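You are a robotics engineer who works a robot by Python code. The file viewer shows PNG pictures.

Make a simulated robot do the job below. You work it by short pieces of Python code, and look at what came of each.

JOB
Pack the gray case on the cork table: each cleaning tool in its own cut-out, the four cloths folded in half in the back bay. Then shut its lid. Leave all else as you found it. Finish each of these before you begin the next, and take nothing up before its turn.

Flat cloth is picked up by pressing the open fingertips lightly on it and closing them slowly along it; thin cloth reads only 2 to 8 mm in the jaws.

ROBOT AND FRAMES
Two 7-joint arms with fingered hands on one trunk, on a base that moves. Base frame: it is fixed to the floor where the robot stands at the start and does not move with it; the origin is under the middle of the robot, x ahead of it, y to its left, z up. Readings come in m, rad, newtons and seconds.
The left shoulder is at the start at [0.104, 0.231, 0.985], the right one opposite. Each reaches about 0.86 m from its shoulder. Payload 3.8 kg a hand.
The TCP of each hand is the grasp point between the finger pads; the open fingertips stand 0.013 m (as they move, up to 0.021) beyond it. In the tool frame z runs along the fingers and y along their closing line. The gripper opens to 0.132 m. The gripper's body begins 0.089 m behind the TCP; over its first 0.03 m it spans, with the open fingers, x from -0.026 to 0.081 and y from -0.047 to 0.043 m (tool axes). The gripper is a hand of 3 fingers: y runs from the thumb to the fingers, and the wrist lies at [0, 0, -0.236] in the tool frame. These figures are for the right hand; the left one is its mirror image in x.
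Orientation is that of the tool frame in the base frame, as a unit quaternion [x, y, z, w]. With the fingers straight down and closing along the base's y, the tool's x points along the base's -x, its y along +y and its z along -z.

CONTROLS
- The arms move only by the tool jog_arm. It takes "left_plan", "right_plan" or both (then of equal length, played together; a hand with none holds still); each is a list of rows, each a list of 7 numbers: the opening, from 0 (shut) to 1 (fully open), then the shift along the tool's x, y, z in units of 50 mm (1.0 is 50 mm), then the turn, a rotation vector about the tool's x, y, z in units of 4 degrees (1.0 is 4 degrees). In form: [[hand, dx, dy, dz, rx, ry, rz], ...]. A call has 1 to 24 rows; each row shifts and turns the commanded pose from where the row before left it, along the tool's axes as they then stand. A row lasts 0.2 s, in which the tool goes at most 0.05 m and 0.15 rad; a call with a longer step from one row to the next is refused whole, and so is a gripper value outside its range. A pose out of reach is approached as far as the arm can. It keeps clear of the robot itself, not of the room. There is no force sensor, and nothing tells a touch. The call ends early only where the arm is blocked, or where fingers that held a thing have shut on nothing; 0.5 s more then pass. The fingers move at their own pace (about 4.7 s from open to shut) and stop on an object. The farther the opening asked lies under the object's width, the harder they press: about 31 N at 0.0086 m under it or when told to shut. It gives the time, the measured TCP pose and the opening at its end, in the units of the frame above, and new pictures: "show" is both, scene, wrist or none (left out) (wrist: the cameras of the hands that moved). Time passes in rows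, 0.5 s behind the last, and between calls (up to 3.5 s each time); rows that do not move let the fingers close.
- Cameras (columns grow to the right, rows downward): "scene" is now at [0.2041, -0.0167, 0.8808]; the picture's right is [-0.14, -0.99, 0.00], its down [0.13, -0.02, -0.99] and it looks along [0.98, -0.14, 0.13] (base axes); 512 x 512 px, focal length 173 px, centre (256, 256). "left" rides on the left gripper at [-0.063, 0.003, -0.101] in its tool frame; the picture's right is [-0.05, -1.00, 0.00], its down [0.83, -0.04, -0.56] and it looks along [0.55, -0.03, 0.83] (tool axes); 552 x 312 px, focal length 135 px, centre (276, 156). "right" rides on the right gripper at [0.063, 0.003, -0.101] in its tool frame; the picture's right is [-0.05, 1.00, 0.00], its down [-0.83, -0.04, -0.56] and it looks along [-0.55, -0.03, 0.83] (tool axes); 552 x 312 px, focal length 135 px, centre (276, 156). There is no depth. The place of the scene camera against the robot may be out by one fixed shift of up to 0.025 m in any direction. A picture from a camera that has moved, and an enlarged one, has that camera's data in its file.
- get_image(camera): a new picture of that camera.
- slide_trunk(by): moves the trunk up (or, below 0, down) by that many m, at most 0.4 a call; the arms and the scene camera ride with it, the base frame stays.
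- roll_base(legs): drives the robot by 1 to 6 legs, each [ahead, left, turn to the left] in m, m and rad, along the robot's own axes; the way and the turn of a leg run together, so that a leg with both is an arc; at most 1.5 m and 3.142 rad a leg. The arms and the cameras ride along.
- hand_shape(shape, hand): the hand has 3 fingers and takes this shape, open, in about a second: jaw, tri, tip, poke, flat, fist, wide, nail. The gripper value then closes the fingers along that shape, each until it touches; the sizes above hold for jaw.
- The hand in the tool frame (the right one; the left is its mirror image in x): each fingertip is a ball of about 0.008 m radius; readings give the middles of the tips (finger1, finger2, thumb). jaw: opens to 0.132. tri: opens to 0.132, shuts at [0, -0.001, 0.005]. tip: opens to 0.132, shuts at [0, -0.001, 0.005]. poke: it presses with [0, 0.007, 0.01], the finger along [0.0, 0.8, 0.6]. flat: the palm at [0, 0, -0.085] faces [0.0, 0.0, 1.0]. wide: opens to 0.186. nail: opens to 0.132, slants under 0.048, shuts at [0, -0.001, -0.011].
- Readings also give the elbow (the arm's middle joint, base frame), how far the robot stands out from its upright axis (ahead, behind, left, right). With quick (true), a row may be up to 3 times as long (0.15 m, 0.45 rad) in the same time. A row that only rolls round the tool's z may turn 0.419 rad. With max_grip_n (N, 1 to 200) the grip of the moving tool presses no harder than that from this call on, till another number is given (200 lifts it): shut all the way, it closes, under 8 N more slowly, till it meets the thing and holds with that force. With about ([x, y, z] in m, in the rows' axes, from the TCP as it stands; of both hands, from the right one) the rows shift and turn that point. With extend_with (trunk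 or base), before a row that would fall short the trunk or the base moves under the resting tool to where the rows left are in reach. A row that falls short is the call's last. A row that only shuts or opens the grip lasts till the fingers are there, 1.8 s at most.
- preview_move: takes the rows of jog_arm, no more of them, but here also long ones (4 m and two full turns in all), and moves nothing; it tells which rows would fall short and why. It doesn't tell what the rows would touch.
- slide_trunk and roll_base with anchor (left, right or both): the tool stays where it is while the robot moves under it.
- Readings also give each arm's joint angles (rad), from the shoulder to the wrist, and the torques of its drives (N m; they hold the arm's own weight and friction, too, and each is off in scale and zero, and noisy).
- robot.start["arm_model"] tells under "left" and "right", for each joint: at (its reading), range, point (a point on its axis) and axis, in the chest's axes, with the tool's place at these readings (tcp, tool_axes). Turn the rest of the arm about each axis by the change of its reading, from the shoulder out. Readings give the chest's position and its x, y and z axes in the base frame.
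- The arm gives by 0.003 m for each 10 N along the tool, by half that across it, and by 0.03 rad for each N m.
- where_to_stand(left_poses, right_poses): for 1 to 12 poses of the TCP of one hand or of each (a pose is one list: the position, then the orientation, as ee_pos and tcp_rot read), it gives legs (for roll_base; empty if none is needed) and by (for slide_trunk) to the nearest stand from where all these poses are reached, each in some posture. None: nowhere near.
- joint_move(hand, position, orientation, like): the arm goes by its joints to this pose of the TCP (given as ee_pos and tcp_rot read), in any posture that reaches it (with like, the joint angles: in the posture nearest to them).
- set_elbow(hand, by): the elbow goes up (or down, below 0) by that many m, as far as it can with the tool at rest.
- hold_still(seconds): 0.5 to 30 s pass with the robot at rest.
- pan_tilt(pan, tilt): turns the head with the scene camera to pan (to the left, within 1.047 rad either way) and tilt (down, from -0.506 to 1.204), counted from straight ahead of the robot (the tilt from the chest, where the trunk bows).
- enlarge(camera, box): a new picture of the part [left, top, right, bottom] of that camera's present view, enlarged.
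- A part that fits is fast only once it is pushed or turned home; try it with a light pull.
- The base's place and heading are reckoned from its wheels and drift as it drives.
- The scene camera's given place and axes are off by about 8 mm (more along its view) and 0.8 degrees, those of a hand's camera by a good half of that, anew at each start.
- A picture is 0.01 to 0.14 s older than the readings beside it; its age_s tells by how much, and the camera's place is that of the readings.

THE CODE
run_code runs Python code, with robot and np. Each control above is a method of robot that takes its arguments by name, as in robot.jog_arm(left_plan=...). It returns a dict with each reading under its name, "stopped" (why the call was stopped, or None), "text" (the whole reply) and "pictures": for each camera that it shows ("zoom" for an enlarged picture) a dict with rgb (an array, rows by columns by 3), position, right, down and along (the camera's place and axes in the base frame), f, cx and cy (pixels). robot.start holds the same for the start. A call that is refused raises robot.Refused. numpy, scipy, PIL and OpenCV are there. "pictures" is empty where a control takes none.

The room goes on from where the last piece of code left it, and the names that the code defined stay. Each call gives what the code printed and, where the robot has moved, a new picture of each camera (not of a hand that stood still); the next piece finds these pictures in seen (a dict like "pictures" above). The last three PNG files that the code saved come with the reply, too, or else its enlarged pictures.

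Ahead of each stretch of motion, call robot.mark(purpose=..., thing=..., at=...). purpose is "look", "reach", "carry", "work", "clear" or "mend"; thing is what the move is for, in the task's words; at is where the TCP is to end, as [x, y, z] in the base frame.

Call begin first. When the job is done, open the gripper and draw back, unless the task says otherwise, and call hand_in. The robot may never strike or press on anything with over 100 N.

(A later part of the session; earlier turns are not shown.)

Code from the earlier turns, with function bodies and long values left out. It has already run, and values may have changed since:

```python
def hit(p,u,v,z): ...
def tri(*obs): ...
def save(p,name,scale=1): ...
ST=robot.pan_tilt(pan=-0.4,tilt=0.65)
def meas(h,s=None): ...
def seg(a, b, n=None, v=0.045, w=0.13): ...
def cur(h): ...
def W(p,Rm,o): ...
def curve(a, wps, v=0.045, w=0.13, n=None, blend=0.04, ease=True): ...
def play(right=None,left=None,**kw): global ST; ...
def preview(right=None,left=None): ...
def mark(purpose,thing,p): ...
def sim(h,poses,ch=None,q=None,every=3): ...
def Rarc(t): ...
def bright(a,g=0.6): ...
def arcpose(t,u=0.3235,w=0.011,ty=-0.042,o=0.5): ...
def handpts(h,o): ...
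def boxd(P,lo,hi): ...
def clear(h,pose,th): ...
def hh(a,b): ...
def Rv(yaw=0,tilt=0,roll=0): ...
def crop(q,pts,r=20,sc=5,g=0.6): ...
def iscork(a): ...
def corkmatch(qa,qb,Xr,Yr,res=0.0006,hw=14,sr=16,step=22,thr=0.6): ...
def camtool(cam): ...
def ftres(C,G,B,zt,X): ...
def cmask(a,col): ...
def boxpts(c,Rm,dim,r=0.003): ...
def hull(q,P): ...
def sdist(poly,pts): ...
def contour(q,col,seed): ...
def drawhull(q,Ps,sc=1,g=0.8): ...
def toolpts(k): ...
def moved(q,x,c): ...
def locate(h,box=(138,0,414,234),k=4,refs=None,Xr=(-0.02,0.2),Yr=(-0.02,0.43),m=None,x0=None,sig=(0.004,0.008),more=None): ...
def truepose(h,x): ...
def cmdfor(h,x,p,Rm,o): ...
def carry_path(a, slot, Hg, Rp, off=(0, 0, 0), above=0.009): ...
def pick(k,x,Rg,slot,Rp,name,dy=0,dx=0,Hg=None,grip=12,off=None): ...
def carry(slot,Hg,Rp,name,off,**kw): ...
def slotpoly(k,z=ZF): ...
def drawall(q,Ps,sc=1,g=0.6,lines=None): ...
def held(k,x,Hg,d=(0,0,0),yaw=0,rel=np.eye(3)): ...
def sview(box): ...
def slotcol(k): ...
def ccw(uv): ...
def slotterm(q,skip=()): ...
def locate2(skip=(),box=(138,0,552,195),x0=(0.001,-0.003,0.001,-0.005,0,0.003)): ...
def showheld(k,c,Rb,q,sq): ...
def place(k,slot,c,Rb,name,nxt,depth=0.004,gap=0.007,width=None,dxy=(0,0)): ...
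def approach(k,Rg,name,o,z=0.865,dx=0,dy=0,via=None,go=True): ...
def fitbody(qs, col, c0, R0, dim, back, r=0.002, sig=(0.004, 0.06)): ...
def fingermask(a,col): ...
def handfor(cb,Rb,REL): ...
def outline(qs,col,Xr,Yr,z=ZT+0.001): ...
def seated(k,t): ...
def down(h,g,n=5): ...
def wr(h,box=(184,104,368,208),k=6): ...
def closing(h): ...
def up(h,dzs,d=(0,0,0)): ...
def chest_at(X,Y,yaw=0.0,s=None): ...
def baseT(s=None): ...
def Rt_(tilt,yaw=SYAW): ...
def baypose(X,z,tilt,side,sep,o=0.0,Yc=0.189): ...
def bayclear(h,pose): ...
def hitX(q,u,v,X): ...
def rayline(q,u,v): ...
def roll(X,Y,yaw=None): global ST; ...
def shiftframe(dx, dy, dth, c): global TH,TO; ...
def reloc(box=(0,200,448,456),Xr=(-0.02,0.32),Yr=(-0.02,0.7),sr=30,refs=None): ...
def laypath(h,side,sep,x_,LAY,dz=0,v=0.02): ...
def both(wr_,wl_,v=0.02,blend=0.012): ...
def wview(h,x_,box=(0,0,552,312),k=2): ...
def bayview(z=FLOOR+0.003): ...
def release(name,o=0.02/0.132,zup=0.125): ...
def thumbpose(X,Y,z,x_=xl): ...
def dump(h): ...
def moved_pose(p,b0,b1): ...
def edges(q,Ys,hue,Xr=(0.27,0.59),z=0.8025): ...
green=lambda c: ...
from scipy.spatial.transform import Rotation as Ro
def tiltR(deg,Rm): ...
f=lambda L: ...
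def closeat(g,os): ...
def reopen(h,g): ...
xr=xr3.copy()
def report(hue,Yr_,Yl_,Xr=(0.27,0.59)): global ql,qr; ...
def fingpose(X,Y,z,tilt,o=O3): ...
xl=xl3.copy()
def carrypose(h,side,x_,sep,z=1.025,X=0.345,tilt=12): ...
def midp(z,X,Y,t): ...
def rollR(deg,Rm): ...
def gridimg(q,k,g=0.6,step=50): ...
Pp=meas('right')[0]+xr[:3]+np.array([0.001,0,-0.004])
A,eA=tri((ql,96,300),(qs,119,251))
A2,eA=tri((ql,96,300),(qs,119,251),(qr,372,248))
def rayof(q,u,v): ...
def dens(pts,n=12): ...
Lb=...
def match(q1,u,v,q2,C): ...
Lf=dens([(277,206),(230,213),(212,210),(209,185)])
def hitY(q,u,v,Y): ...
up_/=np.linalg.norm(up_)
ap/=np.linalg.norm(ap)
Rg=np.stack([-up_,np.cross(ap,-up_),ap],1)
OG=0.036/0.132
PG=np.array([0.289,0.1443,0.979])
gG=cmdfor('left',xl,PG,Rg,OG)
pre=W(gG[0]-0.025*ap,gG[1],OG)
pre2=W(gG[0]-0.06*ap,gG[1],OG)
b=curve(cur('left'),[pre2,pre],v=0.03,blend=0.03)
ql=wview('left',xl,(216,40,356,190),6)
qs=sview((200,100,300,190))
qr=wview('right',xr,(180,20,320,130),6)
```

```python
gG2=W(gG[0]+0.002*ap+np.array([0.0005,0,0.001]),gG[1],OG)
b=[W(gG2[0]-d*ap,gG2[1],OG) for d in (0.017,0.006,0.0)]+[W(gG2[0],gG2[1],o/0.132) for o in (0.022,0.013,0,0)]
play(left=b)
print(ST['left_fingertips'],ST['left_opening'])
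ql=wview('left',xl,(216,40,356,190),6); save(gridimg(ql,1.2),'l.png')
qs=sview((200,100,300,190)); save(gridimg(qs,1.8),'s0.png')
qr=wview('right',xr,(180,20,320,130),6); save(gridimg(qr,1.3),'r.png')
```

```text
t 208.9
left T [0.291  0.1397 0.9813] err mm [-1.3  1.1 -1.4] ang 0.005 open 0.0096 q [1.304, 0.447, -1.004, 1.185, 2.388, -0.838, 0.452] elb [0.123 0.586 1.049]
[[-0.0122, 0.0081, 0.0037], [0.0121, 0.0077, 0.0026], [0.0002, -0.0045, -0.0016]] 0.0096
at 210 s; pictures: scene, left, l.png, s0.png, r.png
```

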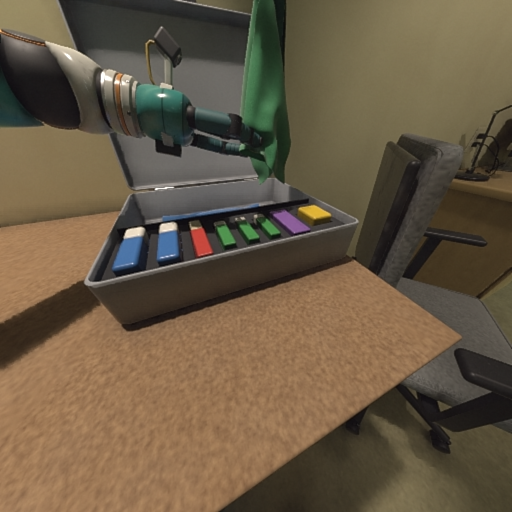

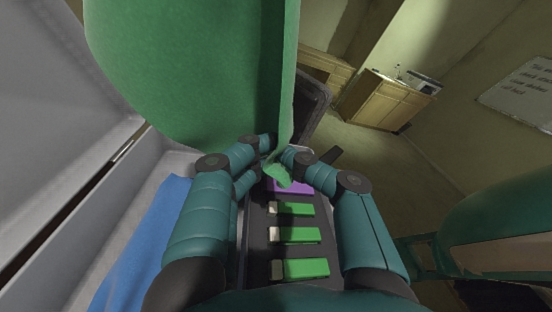

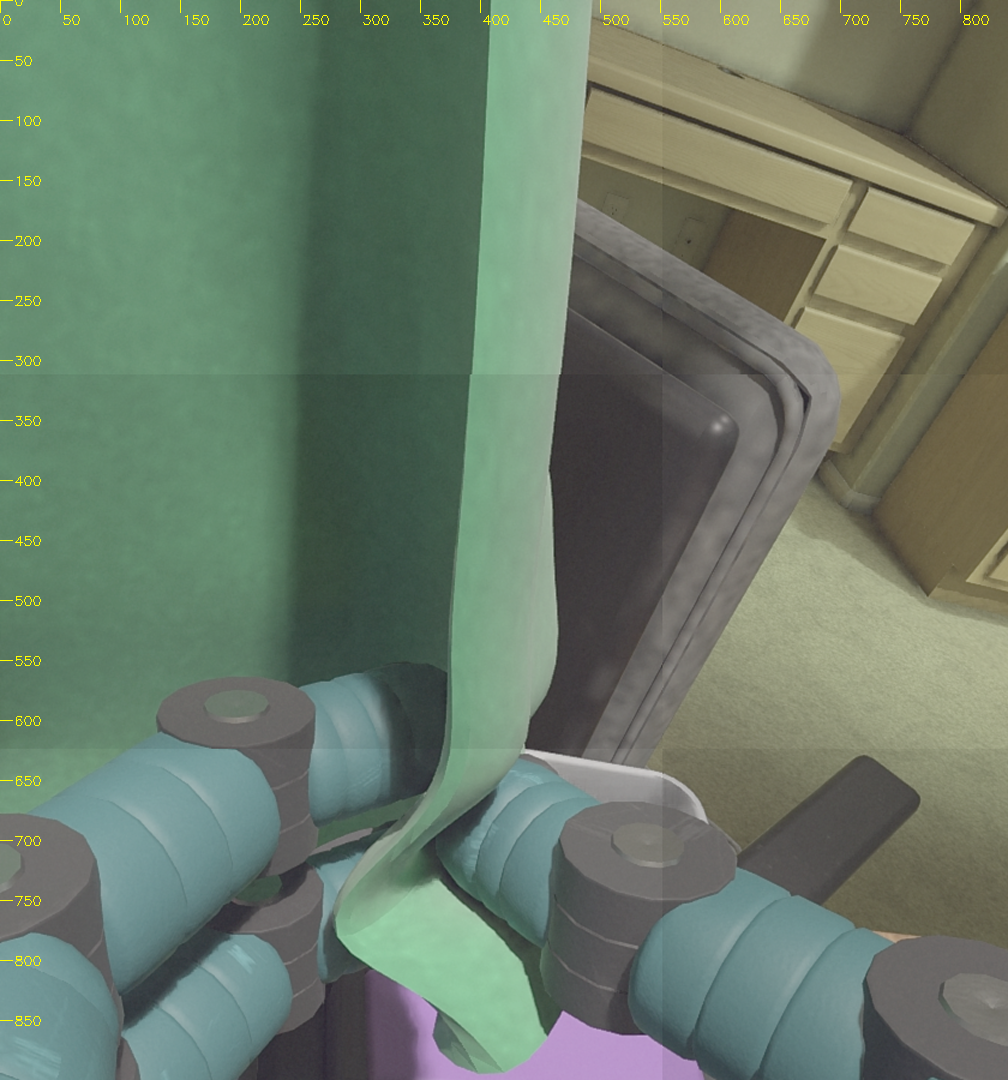

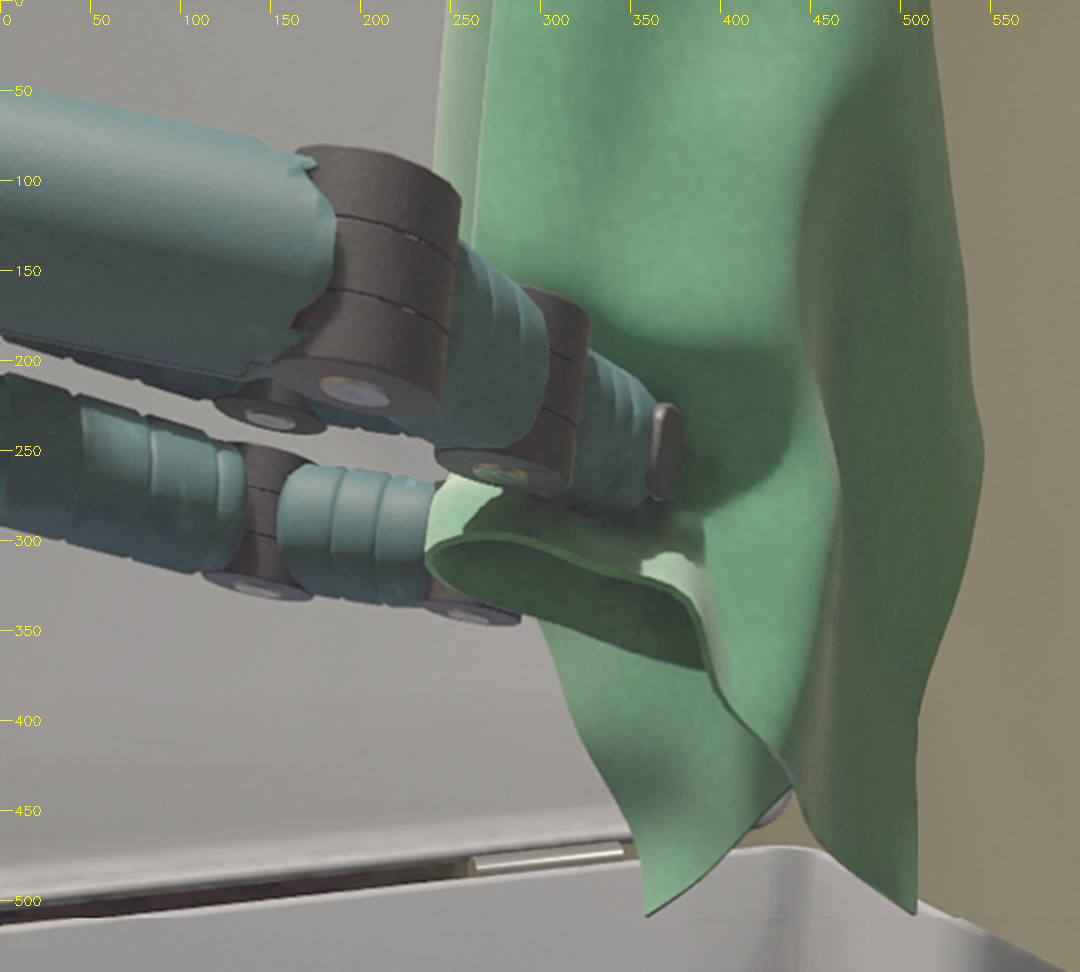

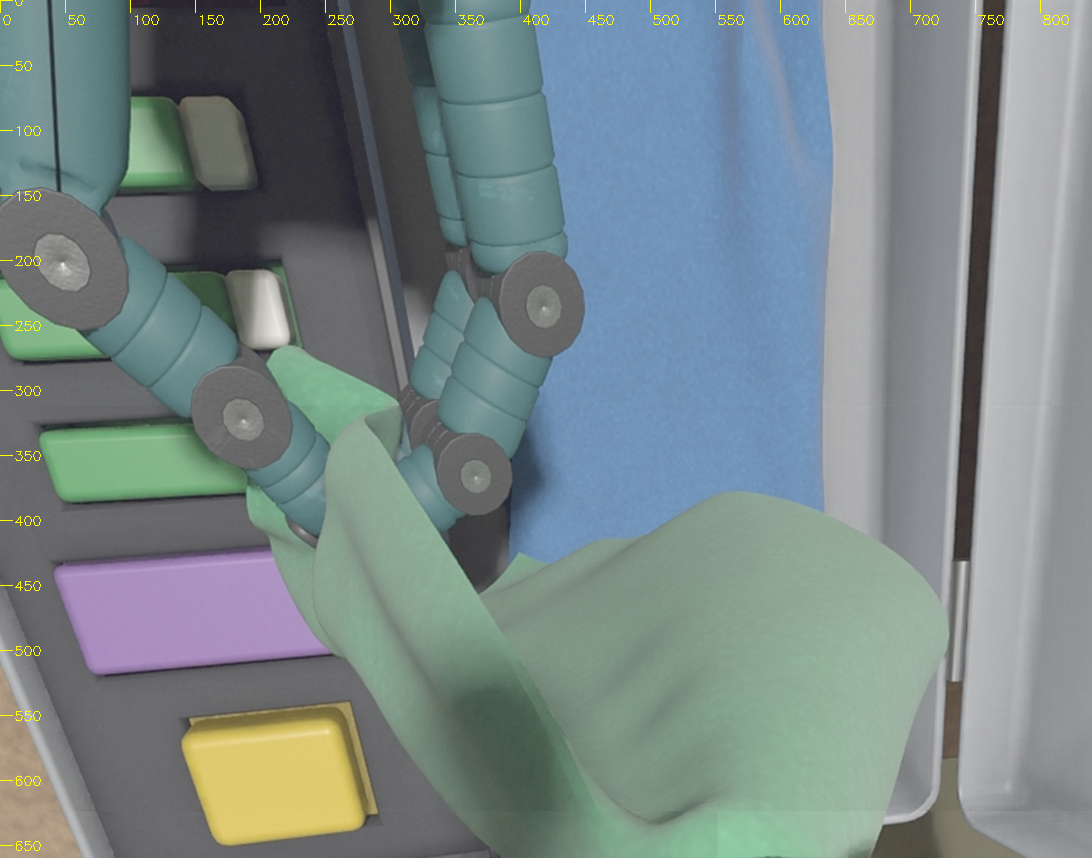

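```python
from scipy.spatial.transform import Slerp
sep=0.178
pR=baypose(0.345,1.030,12,-1,sep); pL=baypose(0.345,1.018,12,1,sep)
eR=cmdfor('right',xr,pR[0],pR[1],0); eL=cmdfor('left',xl,pL[0],pL[1],0)
cR,cL=cur('right'),cur('left')
v0=cL[0]-cR[0]; v1=eL[0]-eR[0]; L0,L1=np.linalg.norm(v0),np.linalg.norm(v1)
print(L0,L1)
sl=Slerp([0,1],Ro.from_matrix([cL[1],eL[1]])); sr=Slerp([0,1],Ro.from_matrix([cR[1],eR[1]]))
n=14; a=[];b=[]
om=np.arccos(v0@v1/L0/L1)
for i in range(1,n+1):
    t=i/n; s=t*t*(3-2*t)*0.5+t*0.5
    d=(np.sin((1-s)*om)*v0/L0+np.sin(s*om)*v1/L1)/np.sin(om)
    L=L0+(L1-L0)*min(1,s*2)
    pr=cR[0]+(eR[0]-cR[0])*s+np.array([0,0,0.012*np.sin(np.pi*s)])
    a.append(W(pr,sr(s).as_matrix(),0)); b.append(W(pr+d*L,sl(s).as_matrix(),0))
for p,q in list(zip(a,b))[::2]:
    camr=p[0]+p[1]@np.array([0.063,0,-0.101]); caml=q[0]+q[1]@np.array([-0.063,0,-0.101])
    print(np.round(p[0],3),np.round(q[0],3),'cams',round(np.linalg.norm(camr-caml),3))
sim('left',b)
pv=preview(right=a,left=b)
```

```text
0.1792941707738128 0.17056142938004407
[0.344 0.099 1.146] [0.294 0.149 0.982] cams 0.186
[0.344 0.1   1.135] [0.299 0.176 0.982] cams 0.169
[0.344 0.101 1.12 ] [0.307 0.206 0.987] cams 0.145
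[0.343 0.102 1.1  ] [0.317 0.234 0.996] cams 0.118
[0.343 0.102 1.077] [0.328 0.256 1.004] cams 0.092
[0.342 0.103 1.053] [0.339 0.269 1.012] cams 0.069
[0.342 0.104 1.034] [0.347 0.274 1.019] cams 0.051
0 [0.294 0.149 0.982] e 0.0000 [ 1.31  0.47 -0.99  1.22  2.3  -0.84  0.52] elb [0.12 0.59 1.06] wr [0.33 0.37 1.05]
3 [0.302 0.191 0.984] e 0.0000 [ 1.43  0.6  -1.06  1.34  2.08 -0.9   0.77] elb [0.13 0.62 1.1 ] wr [0.32 0.39 1.11]
6 [0.317 0.234 0.996] e 0.0000 [ 1.63  0.67 -1.18  1.39  1.89 -1.06  0.98] elb [0.14 0.62 1.17] wr [0.32 0.38 1.18]
9 [0.334 0.263 1.008] e 0.0000 [ 1.82  0.63 -1.31  1.35  1.74 -1.25  1.09] elb [0.15 0.59 1.22] wr [0.31 0.34 1.23]
12 [0.347 0.274 1.019] e 0.0000 [ 1.96  0.52 -1.43  1.25  1.65 -1.4   1.12] elb [0.15 0.54 1.25] wr [0.3  0.29 1.25]
13 [0.35  0.274 1.021] e 0.0000 [ 1.98  0.49 -1.45  1.22  1.64 -1.43  1.12] elb [0.14 0.53 1.26] wr [0.3  0.27 1.25]
every row is in reach
left fingertips at the last pose, as now bent (base frame): [[0.936, -0.15, 1.018], [0.932, -0.126, 1.018], [0.922, -0.139, 1.019]]
right fingertips at the last pose, as now bent (base frame): [[0.944, -0.297, 1.025], [0.95, -0.321, 1.025], [0.94, -0.31, 1.027]]
at 210 s; pictures: scene
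```

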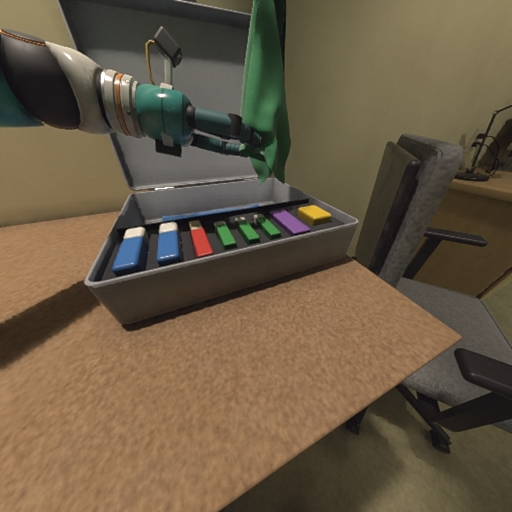

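```python
mark('carry','green cloth',[0.426,0.10,0.83])
play(right=a,left=b)
robot.hold_still(seconds=0.5) if False else None
qs=sview((110,70,310,230)); save(gridimg(qs,1.2,0.7),'s0.png')
print(ST['left_opening'],ST['right_opening'])
```

```text
t 213.0
right T [0.341  0.1033 1.0266] err mm [-0.7 -0.7 -0.1] ang 0.006 open 0.0058 q [1.602, 1.038, -1.052, 1.611, 1.48, -1.623, 0.932] elb [ 0.095 -0.113  1.205]
left T [0.3499 0.2752 1.0196] err mm [-0.2  1.  -1.7] ang 0.008 open 0.007 q [2.087, 0.494, -1.646, 1.218, 1.806, -1.304, 1.089] elb [0.136 0.525 1.287]
0.007 0.0058
at 214 s; pictures: scene, right, left, s0.png
```

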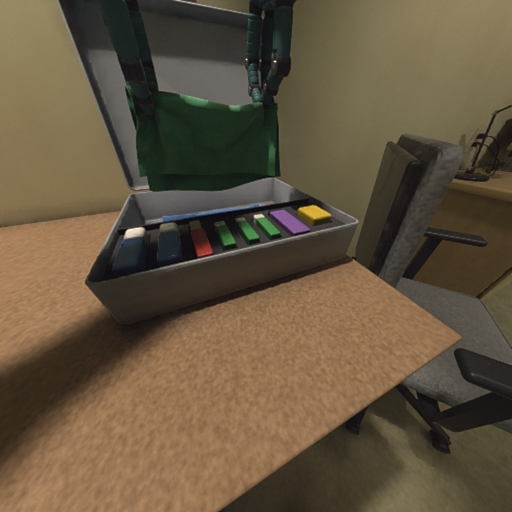

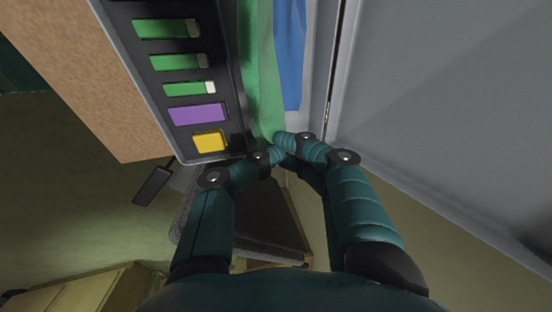

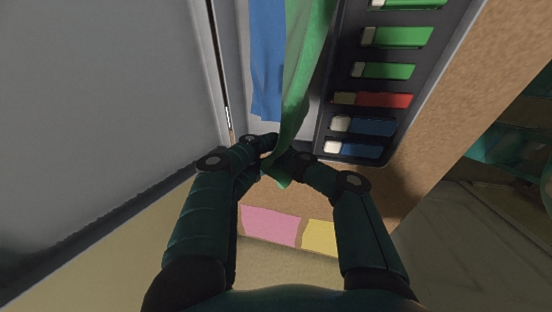

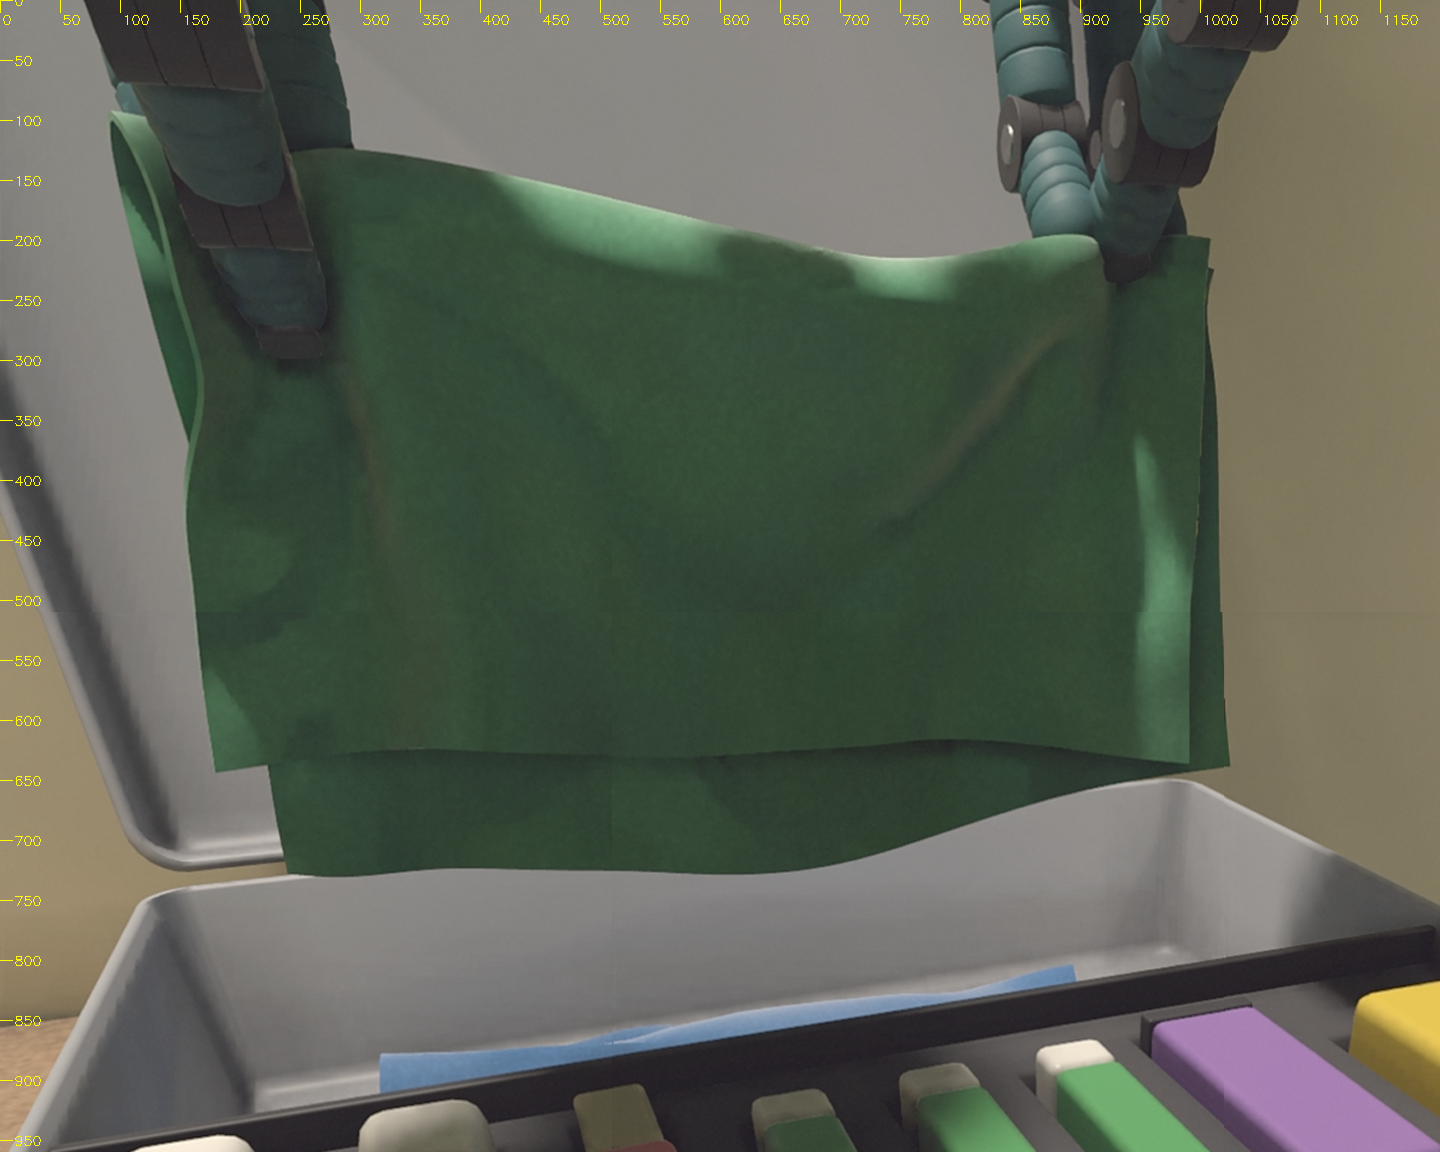

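```python
for n_,(u,v),X in (('front L',(180,643),0.345),('back L',(239,727),0.36),('front R',(991,636),0.345),('back R',(1024,638),0.35),('fold L',(95,95),0.345),('fold mid',(600,188),0.345),('fold R',(1008,198),0.345),('front mid',(600,630),0.345),('back mid',(600,728),0.355)):
    print(n_,np.round(hitX(qs,u,v,X),4))
ql=wview('left',xl,(216,0,376,200),5); qr=wview('right',xr,(186,0,346,200),5)
save(np.hstack([gridimg(ql,1,0.6),gridimg(qr,1,0.6)]),'l.png')
```

```text
front L [0.345  0.3174 0.9336]
back L [0.36   0.3129 0.9069]
front R [0.345  0.0719 0.9127]
back R [0.35   0.0555 0.9095]
fold L [0.345  0.2949 1.0396]
fold mid [0.345  0.1904 1.0276]
fold R [0.345  0.075  1.0285]
front mid [0.345  0.2069 0.9268]
back mid [0.355  0.21   0.8953]
at 214 s; pictures: l.png
```

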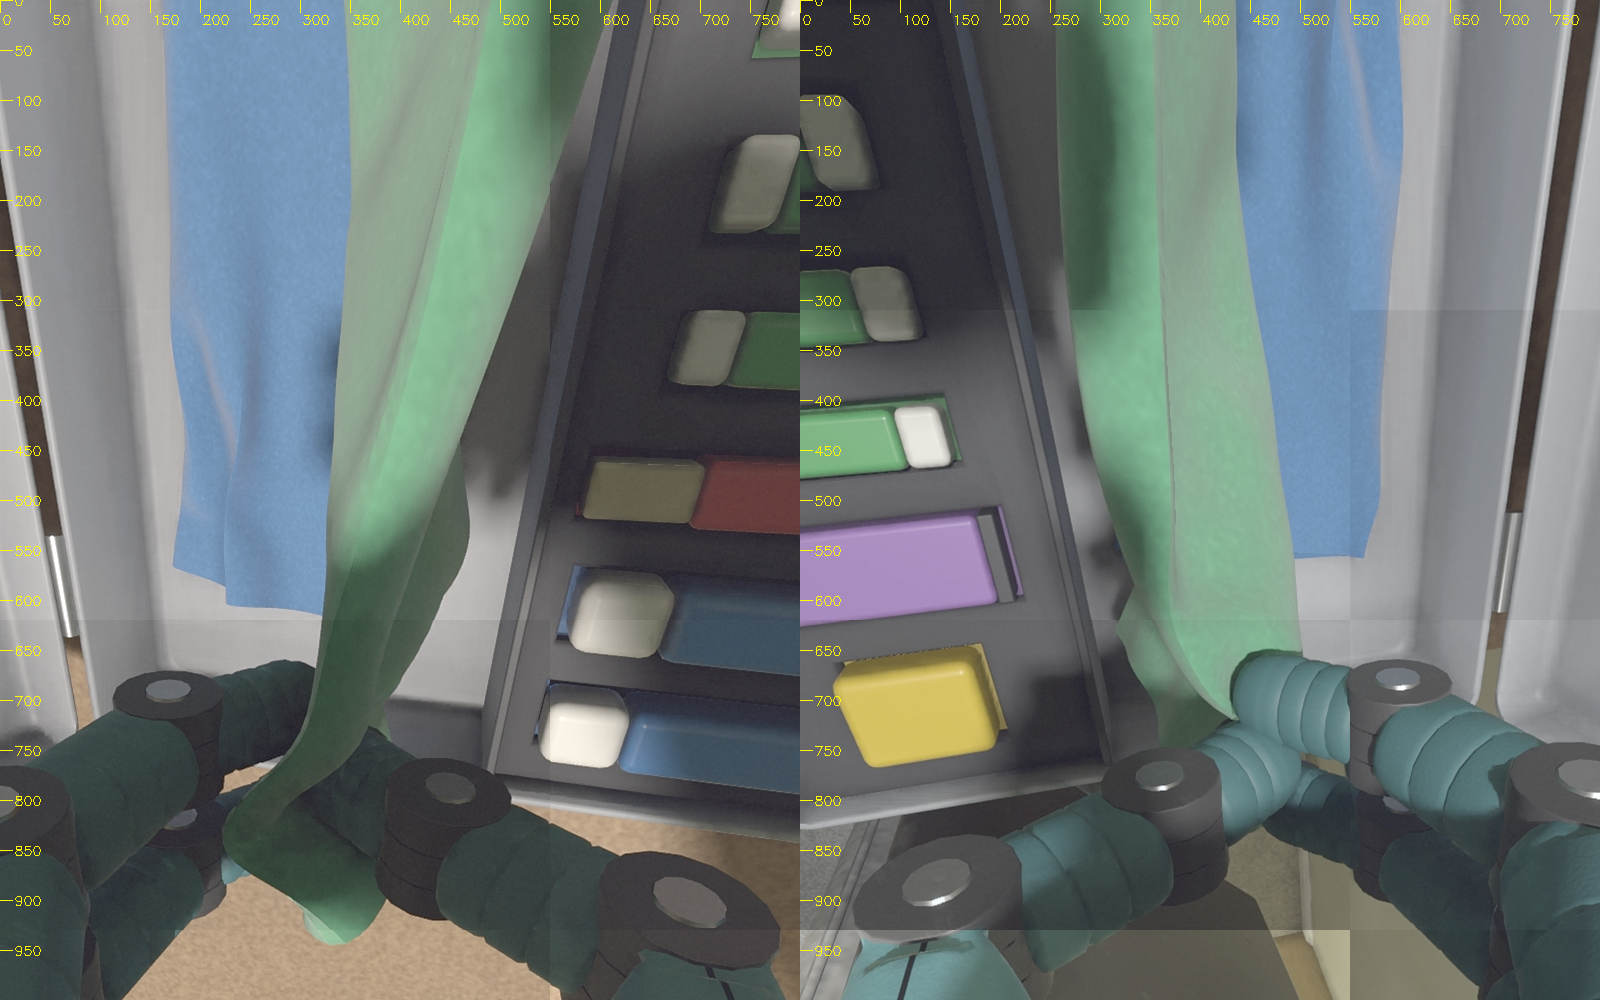

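```python
ql=wview('left',xl,(216,0,376,200),5); qr=wview('right',xr,(186,0,346,200),5)
print('left cam',ql['position'],'right cam',qr['position'])
for n_,q,(u,v),z in (('L back',ql,(320,610),0.907),('L back',ql,(333,450),0.907),('L back',ql,(350,200),0.90),('L back',ql,(347,10),0.897),
                     ('L front',ql,(470,520),0.934),('L front',ql,(463,435),0.934),('L front',ql,(530,220),0.93),('L front',ql,(610,10),0.927),('L front',ql,(385,710),0.934),
                     ('R back',qr,(500,640),0.91),('R back',qr,(470,350),0.90),('R back',qr,(435,100),0.897),('R front',qr,(320,630),0.913),('R front',qr,(290,450),0.915),('R front',qr,(258,100),0.925)):
    print(n_,np.round(hit(q,u,v,z),3))
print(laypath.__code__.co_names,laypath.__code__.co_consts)
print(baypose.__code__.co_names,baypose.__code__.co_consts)
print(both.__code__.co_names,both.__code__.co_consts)
for X,z,t in ((0.308,0.921,8),(0.325,0.881,8),(0.35,0.856,12),(0.38,0.830,18),(0.38,0.830,24)):
    print(X,z,t,bayclear('left',baypose(X,z,t,1,0.176)))
```

```text
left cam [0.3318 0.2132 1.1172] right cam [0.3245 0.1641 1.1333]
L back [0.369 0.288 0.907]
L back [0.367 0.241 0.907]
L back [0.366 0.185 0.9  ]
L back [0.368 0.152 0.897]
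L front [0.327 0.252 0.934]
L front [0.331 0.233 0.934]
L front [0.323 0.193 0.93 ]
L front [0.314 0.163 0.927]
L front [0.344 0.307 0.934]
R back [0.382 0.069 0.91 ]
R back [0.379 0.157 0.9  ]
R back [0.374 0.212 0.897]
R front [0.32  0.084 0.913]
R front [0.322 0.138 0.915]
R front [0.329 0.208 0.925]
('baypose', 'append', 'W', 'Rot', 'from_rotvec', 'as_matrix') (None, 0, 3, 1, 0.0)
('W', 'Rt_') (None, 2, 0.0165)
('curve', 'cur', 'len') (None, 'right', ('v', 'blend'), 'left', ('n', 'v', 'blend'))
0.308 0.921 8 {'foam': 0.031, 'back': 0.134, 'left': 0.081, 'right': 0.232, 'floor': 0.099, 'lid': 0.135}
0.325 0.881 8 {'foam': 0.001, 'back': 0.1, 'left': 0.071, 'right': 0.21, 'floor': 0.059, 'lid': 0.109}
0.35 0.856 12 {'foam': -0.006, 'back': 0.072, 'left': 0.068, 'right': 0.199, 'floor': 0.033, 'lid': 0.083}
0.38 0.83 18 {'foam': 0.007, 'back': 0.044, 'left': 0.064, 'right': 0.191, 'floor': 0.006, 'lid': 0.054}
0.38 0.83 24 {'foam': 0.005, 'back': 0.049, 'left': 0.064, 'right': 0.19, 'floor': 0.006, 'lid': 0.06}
at 214 s; pictures: 1058_zoom.png, 1059_zoom.png, 1060_zoom.png
```

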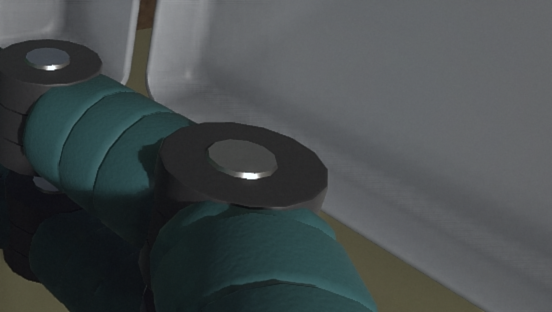

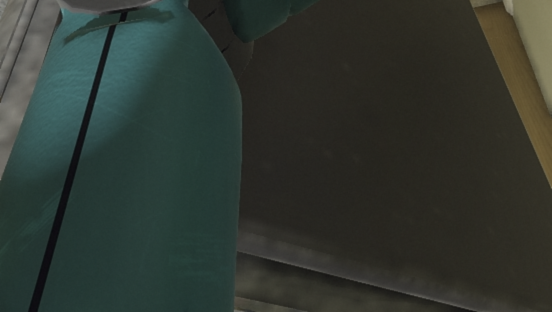

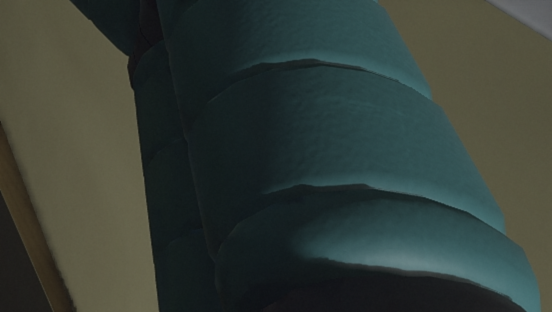

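```python
sep=0.176
LR=[(0.345,0.975,12),(0.315,0.962,11),(0.300,0.953,10),(0.319,0.936,12),(0.342,0.913,16)]
LL=[(0.345,0.950,10),(0.315,0.941,9),(0.300,0.935,8),(0.319,0.918,8),(0.341,0.894,9)]
def bp(h,side,x_,w,sep):
    p=baypose(w[0],w[1],w[2],side,sep)
    return W(p[0]-x_[:3],Ro.from_rotvec(-x_[3:]).as_matrix()@p[1],0.0)
wr_=[bp('right',-1,xr,w,sep) for w in LR]; wl_=[bp('left',1,xl,w,sep) for w in LL]
for w in LL: print(w,bayclear('left',baypose(*w,1,sep)))
def sync2(wr_,wl_,ns):
    a=[];b=[]; pr,pl=cur('right'),cur('left')
    for r_,l_,n in zip(wr_,wl_,ns):
        a+=seg(pr,r_,n=n); b+=seg(pl,l_,n=n); pr,pl=r_,l_
    return a,b
a,b=sync2(wr_,wl_,(3,2,2,2,2))
print([round(float(np.linalg.norm(p[0]-q[0])),3) for p,q in zip(a,b)])
mark('carry','green cloth',[0.426,0.10,0.83])
play(right=a,left=b)
ql=wview('left',xl,(176,0,396,200),4); qr=wview('right',xr,(176,0,396,200),4)
save(np.hstack([bright(ql['rgb'],0.6),bright(qr['rgb'],0.6)]),'l.png')
qs=sview((110,130,310,250)); save(bright(qs['rgb'],0.6),'s0.png')
```

```text
(0.345, 0.95, 10) {'foam': 0.067, 'back': 0.119, 'left': 0.097, 'right': 0.251, 'floor': 0.127, 'lid': 0.107}
(0.315, 0.941, 9) {'foam': 0.051, 'back': 0.137, 'left': 0.092, 'right': 0.244, 'floor': 0.119, 'lid': 0.133}
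(0.3, 0.935, 8) {'foam': 0.045, 'back': 0.147, 'left': 0.089, 'right': 0.241, 'floor': 0.113, 'lid': 0.146}
(0.319, 0.918, 8) {'foam': 0.028, 'back': 0.122, 'left': 0.08, 'right': 0.23, 'floor': 0.096, 'lid': 0.123}
(0.341, 0.894, 9) {'foam': 0.014, 'back': 0.093, 'left': 0.072, 'right': 0.217, 'floor': 0.072, 'lid': 0.097}
[0.171, 0.171, 0.171, 0.171, 0.17, 0.17, 0.17, 0.17, 0.17, 0.17, 0.17]
t 216.7
right T [0.3372 0.1051 0.9094] err mm [-1.2  0.4 -0. ] ang 0.004 open 0.0058 q [1.4, 1.019, -1.136, 1.714, 1.26, -1.4, 1.028] elb [ 0.086 -0.126  1.148]
left T [0.3435 0.2757 0.8938] err mm [-1.3  1.5 -2.1] ang 0.008 open 0.007 q [1.909, 0.401, -1.737, 1.182, 1.731, -1.154, 1.136] elb [0.15  0.513 1.22 ]
at 217 s; pictures: scene, right, left, l.png, s0.png
```

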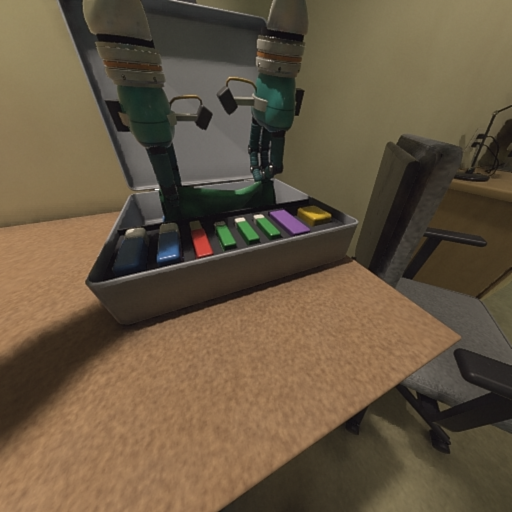

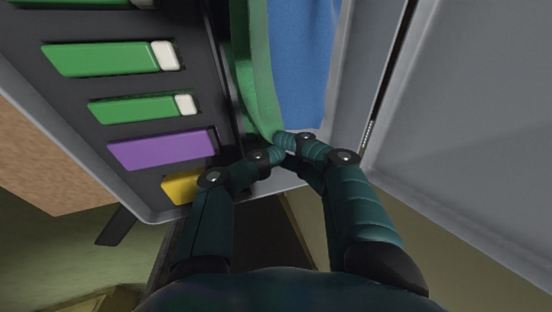

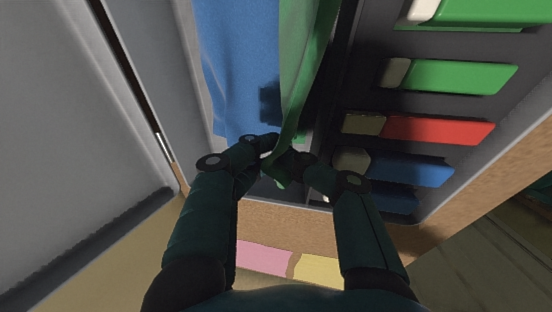

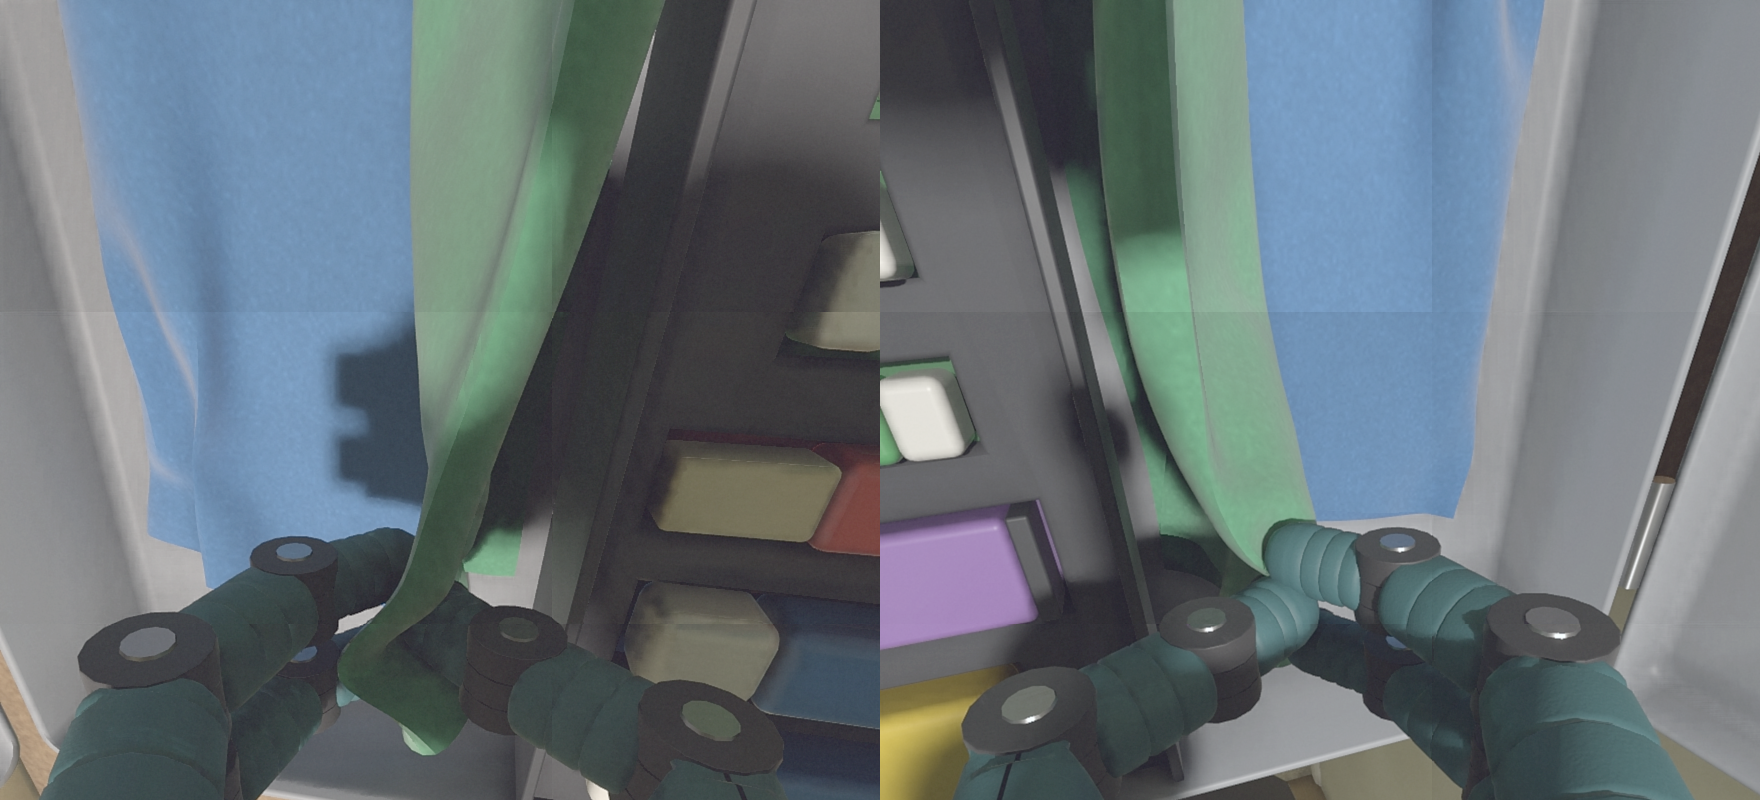

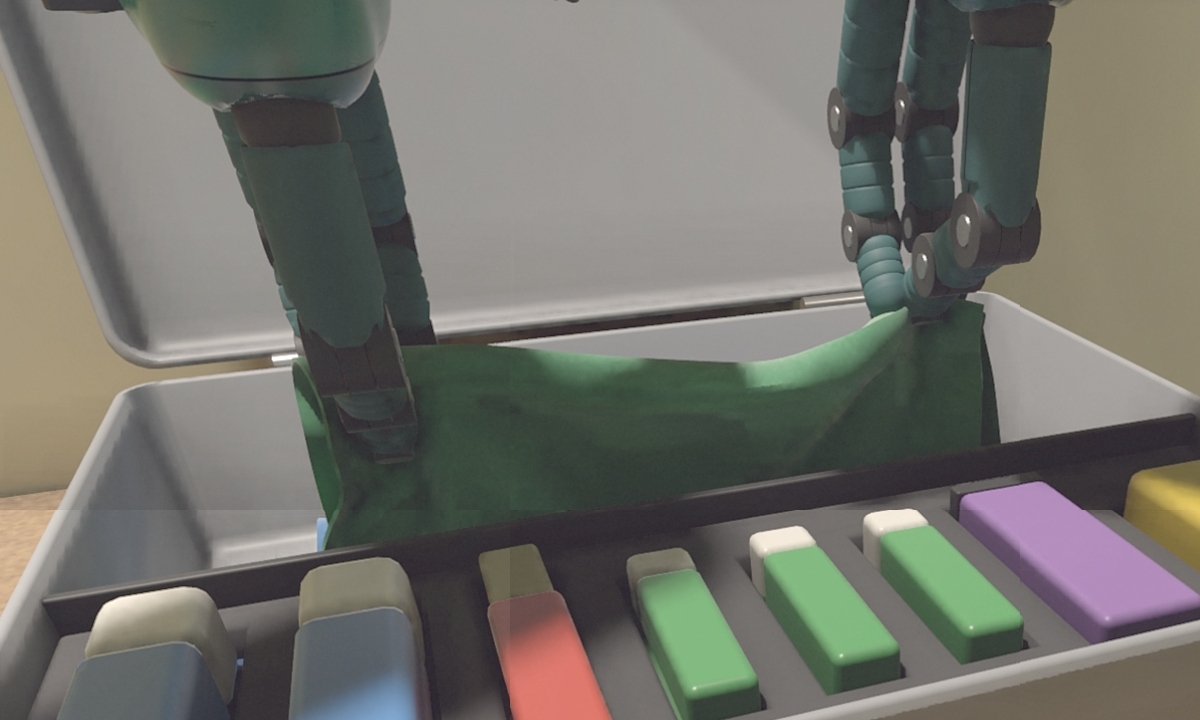

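```python
sep=0.180
LR=[(0.379,0.876,23),(0.405,0.850,27),(0.426,0.829,30)]
LL=[(0.366,0.867,11),(0.385,0.847,13),(0.400,0.831,14)]
for w in LL: print(w,bayclear('left',baypose(*w,1,sep)))
wr_=[bp('right',-1,xr,w,sep) for w in LR]; wl_=[bp('left',1,xl,w,sep) for w in LL]
a,b=sync2(wr_,wl_,(3,2,2))
play(right=a,left=b)
a_,b_,im=bayview(0.81); save(im,'bay.png')
ql=wview('left',xl,(176,0,396,200),4); qr=wview('right',xr,(176,0,396,200),4)
save(np.hstack([bright(ql['rgb'],0.6),bright(qr['rgb'],0.6)]),'l.png')
```

```text
(0.366, 0.867, 11) {'foam': 0.008, 'back': 0.06, 'left': 0.066, 'right': 0.206, 'floor': 0.044, 'lid': 0.069}
(0.385, 0.847, 13) {'foam': 0.014, 'back': 0.036, 'left': 0.064, 'right': 0.198, 'floor': 0.024, 'lid': 0.047}
(0.4, 0.831, 14) {'foam': 0.029, 'back': 0.02, 'left': 0.062, 'right': 0.194, 'floor': 0.008, 'lid': 0.031}
t 218.7
right T [0.4208 0.1016 0.8256] err mm [-1.5 -1.2  0.2] ang 0.008 open 0.0026 q [1.302, 0.876, -1.229, 1.468, 0.922, -1.077, 1.045] elb [ 0.095 -0.098  1.097]
left T [0.4019 0.2772 0.8315] err mm [-2.   0.9 -1.4] ang 0.009 open 0.007 q [1.791, 0.243, -1.785, 0.838, 1.688, -1.044, 0.981] elb [0.147 0.477 1.162]
at 219 s; pictures: scene, right, left, bay.png, l.png
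```

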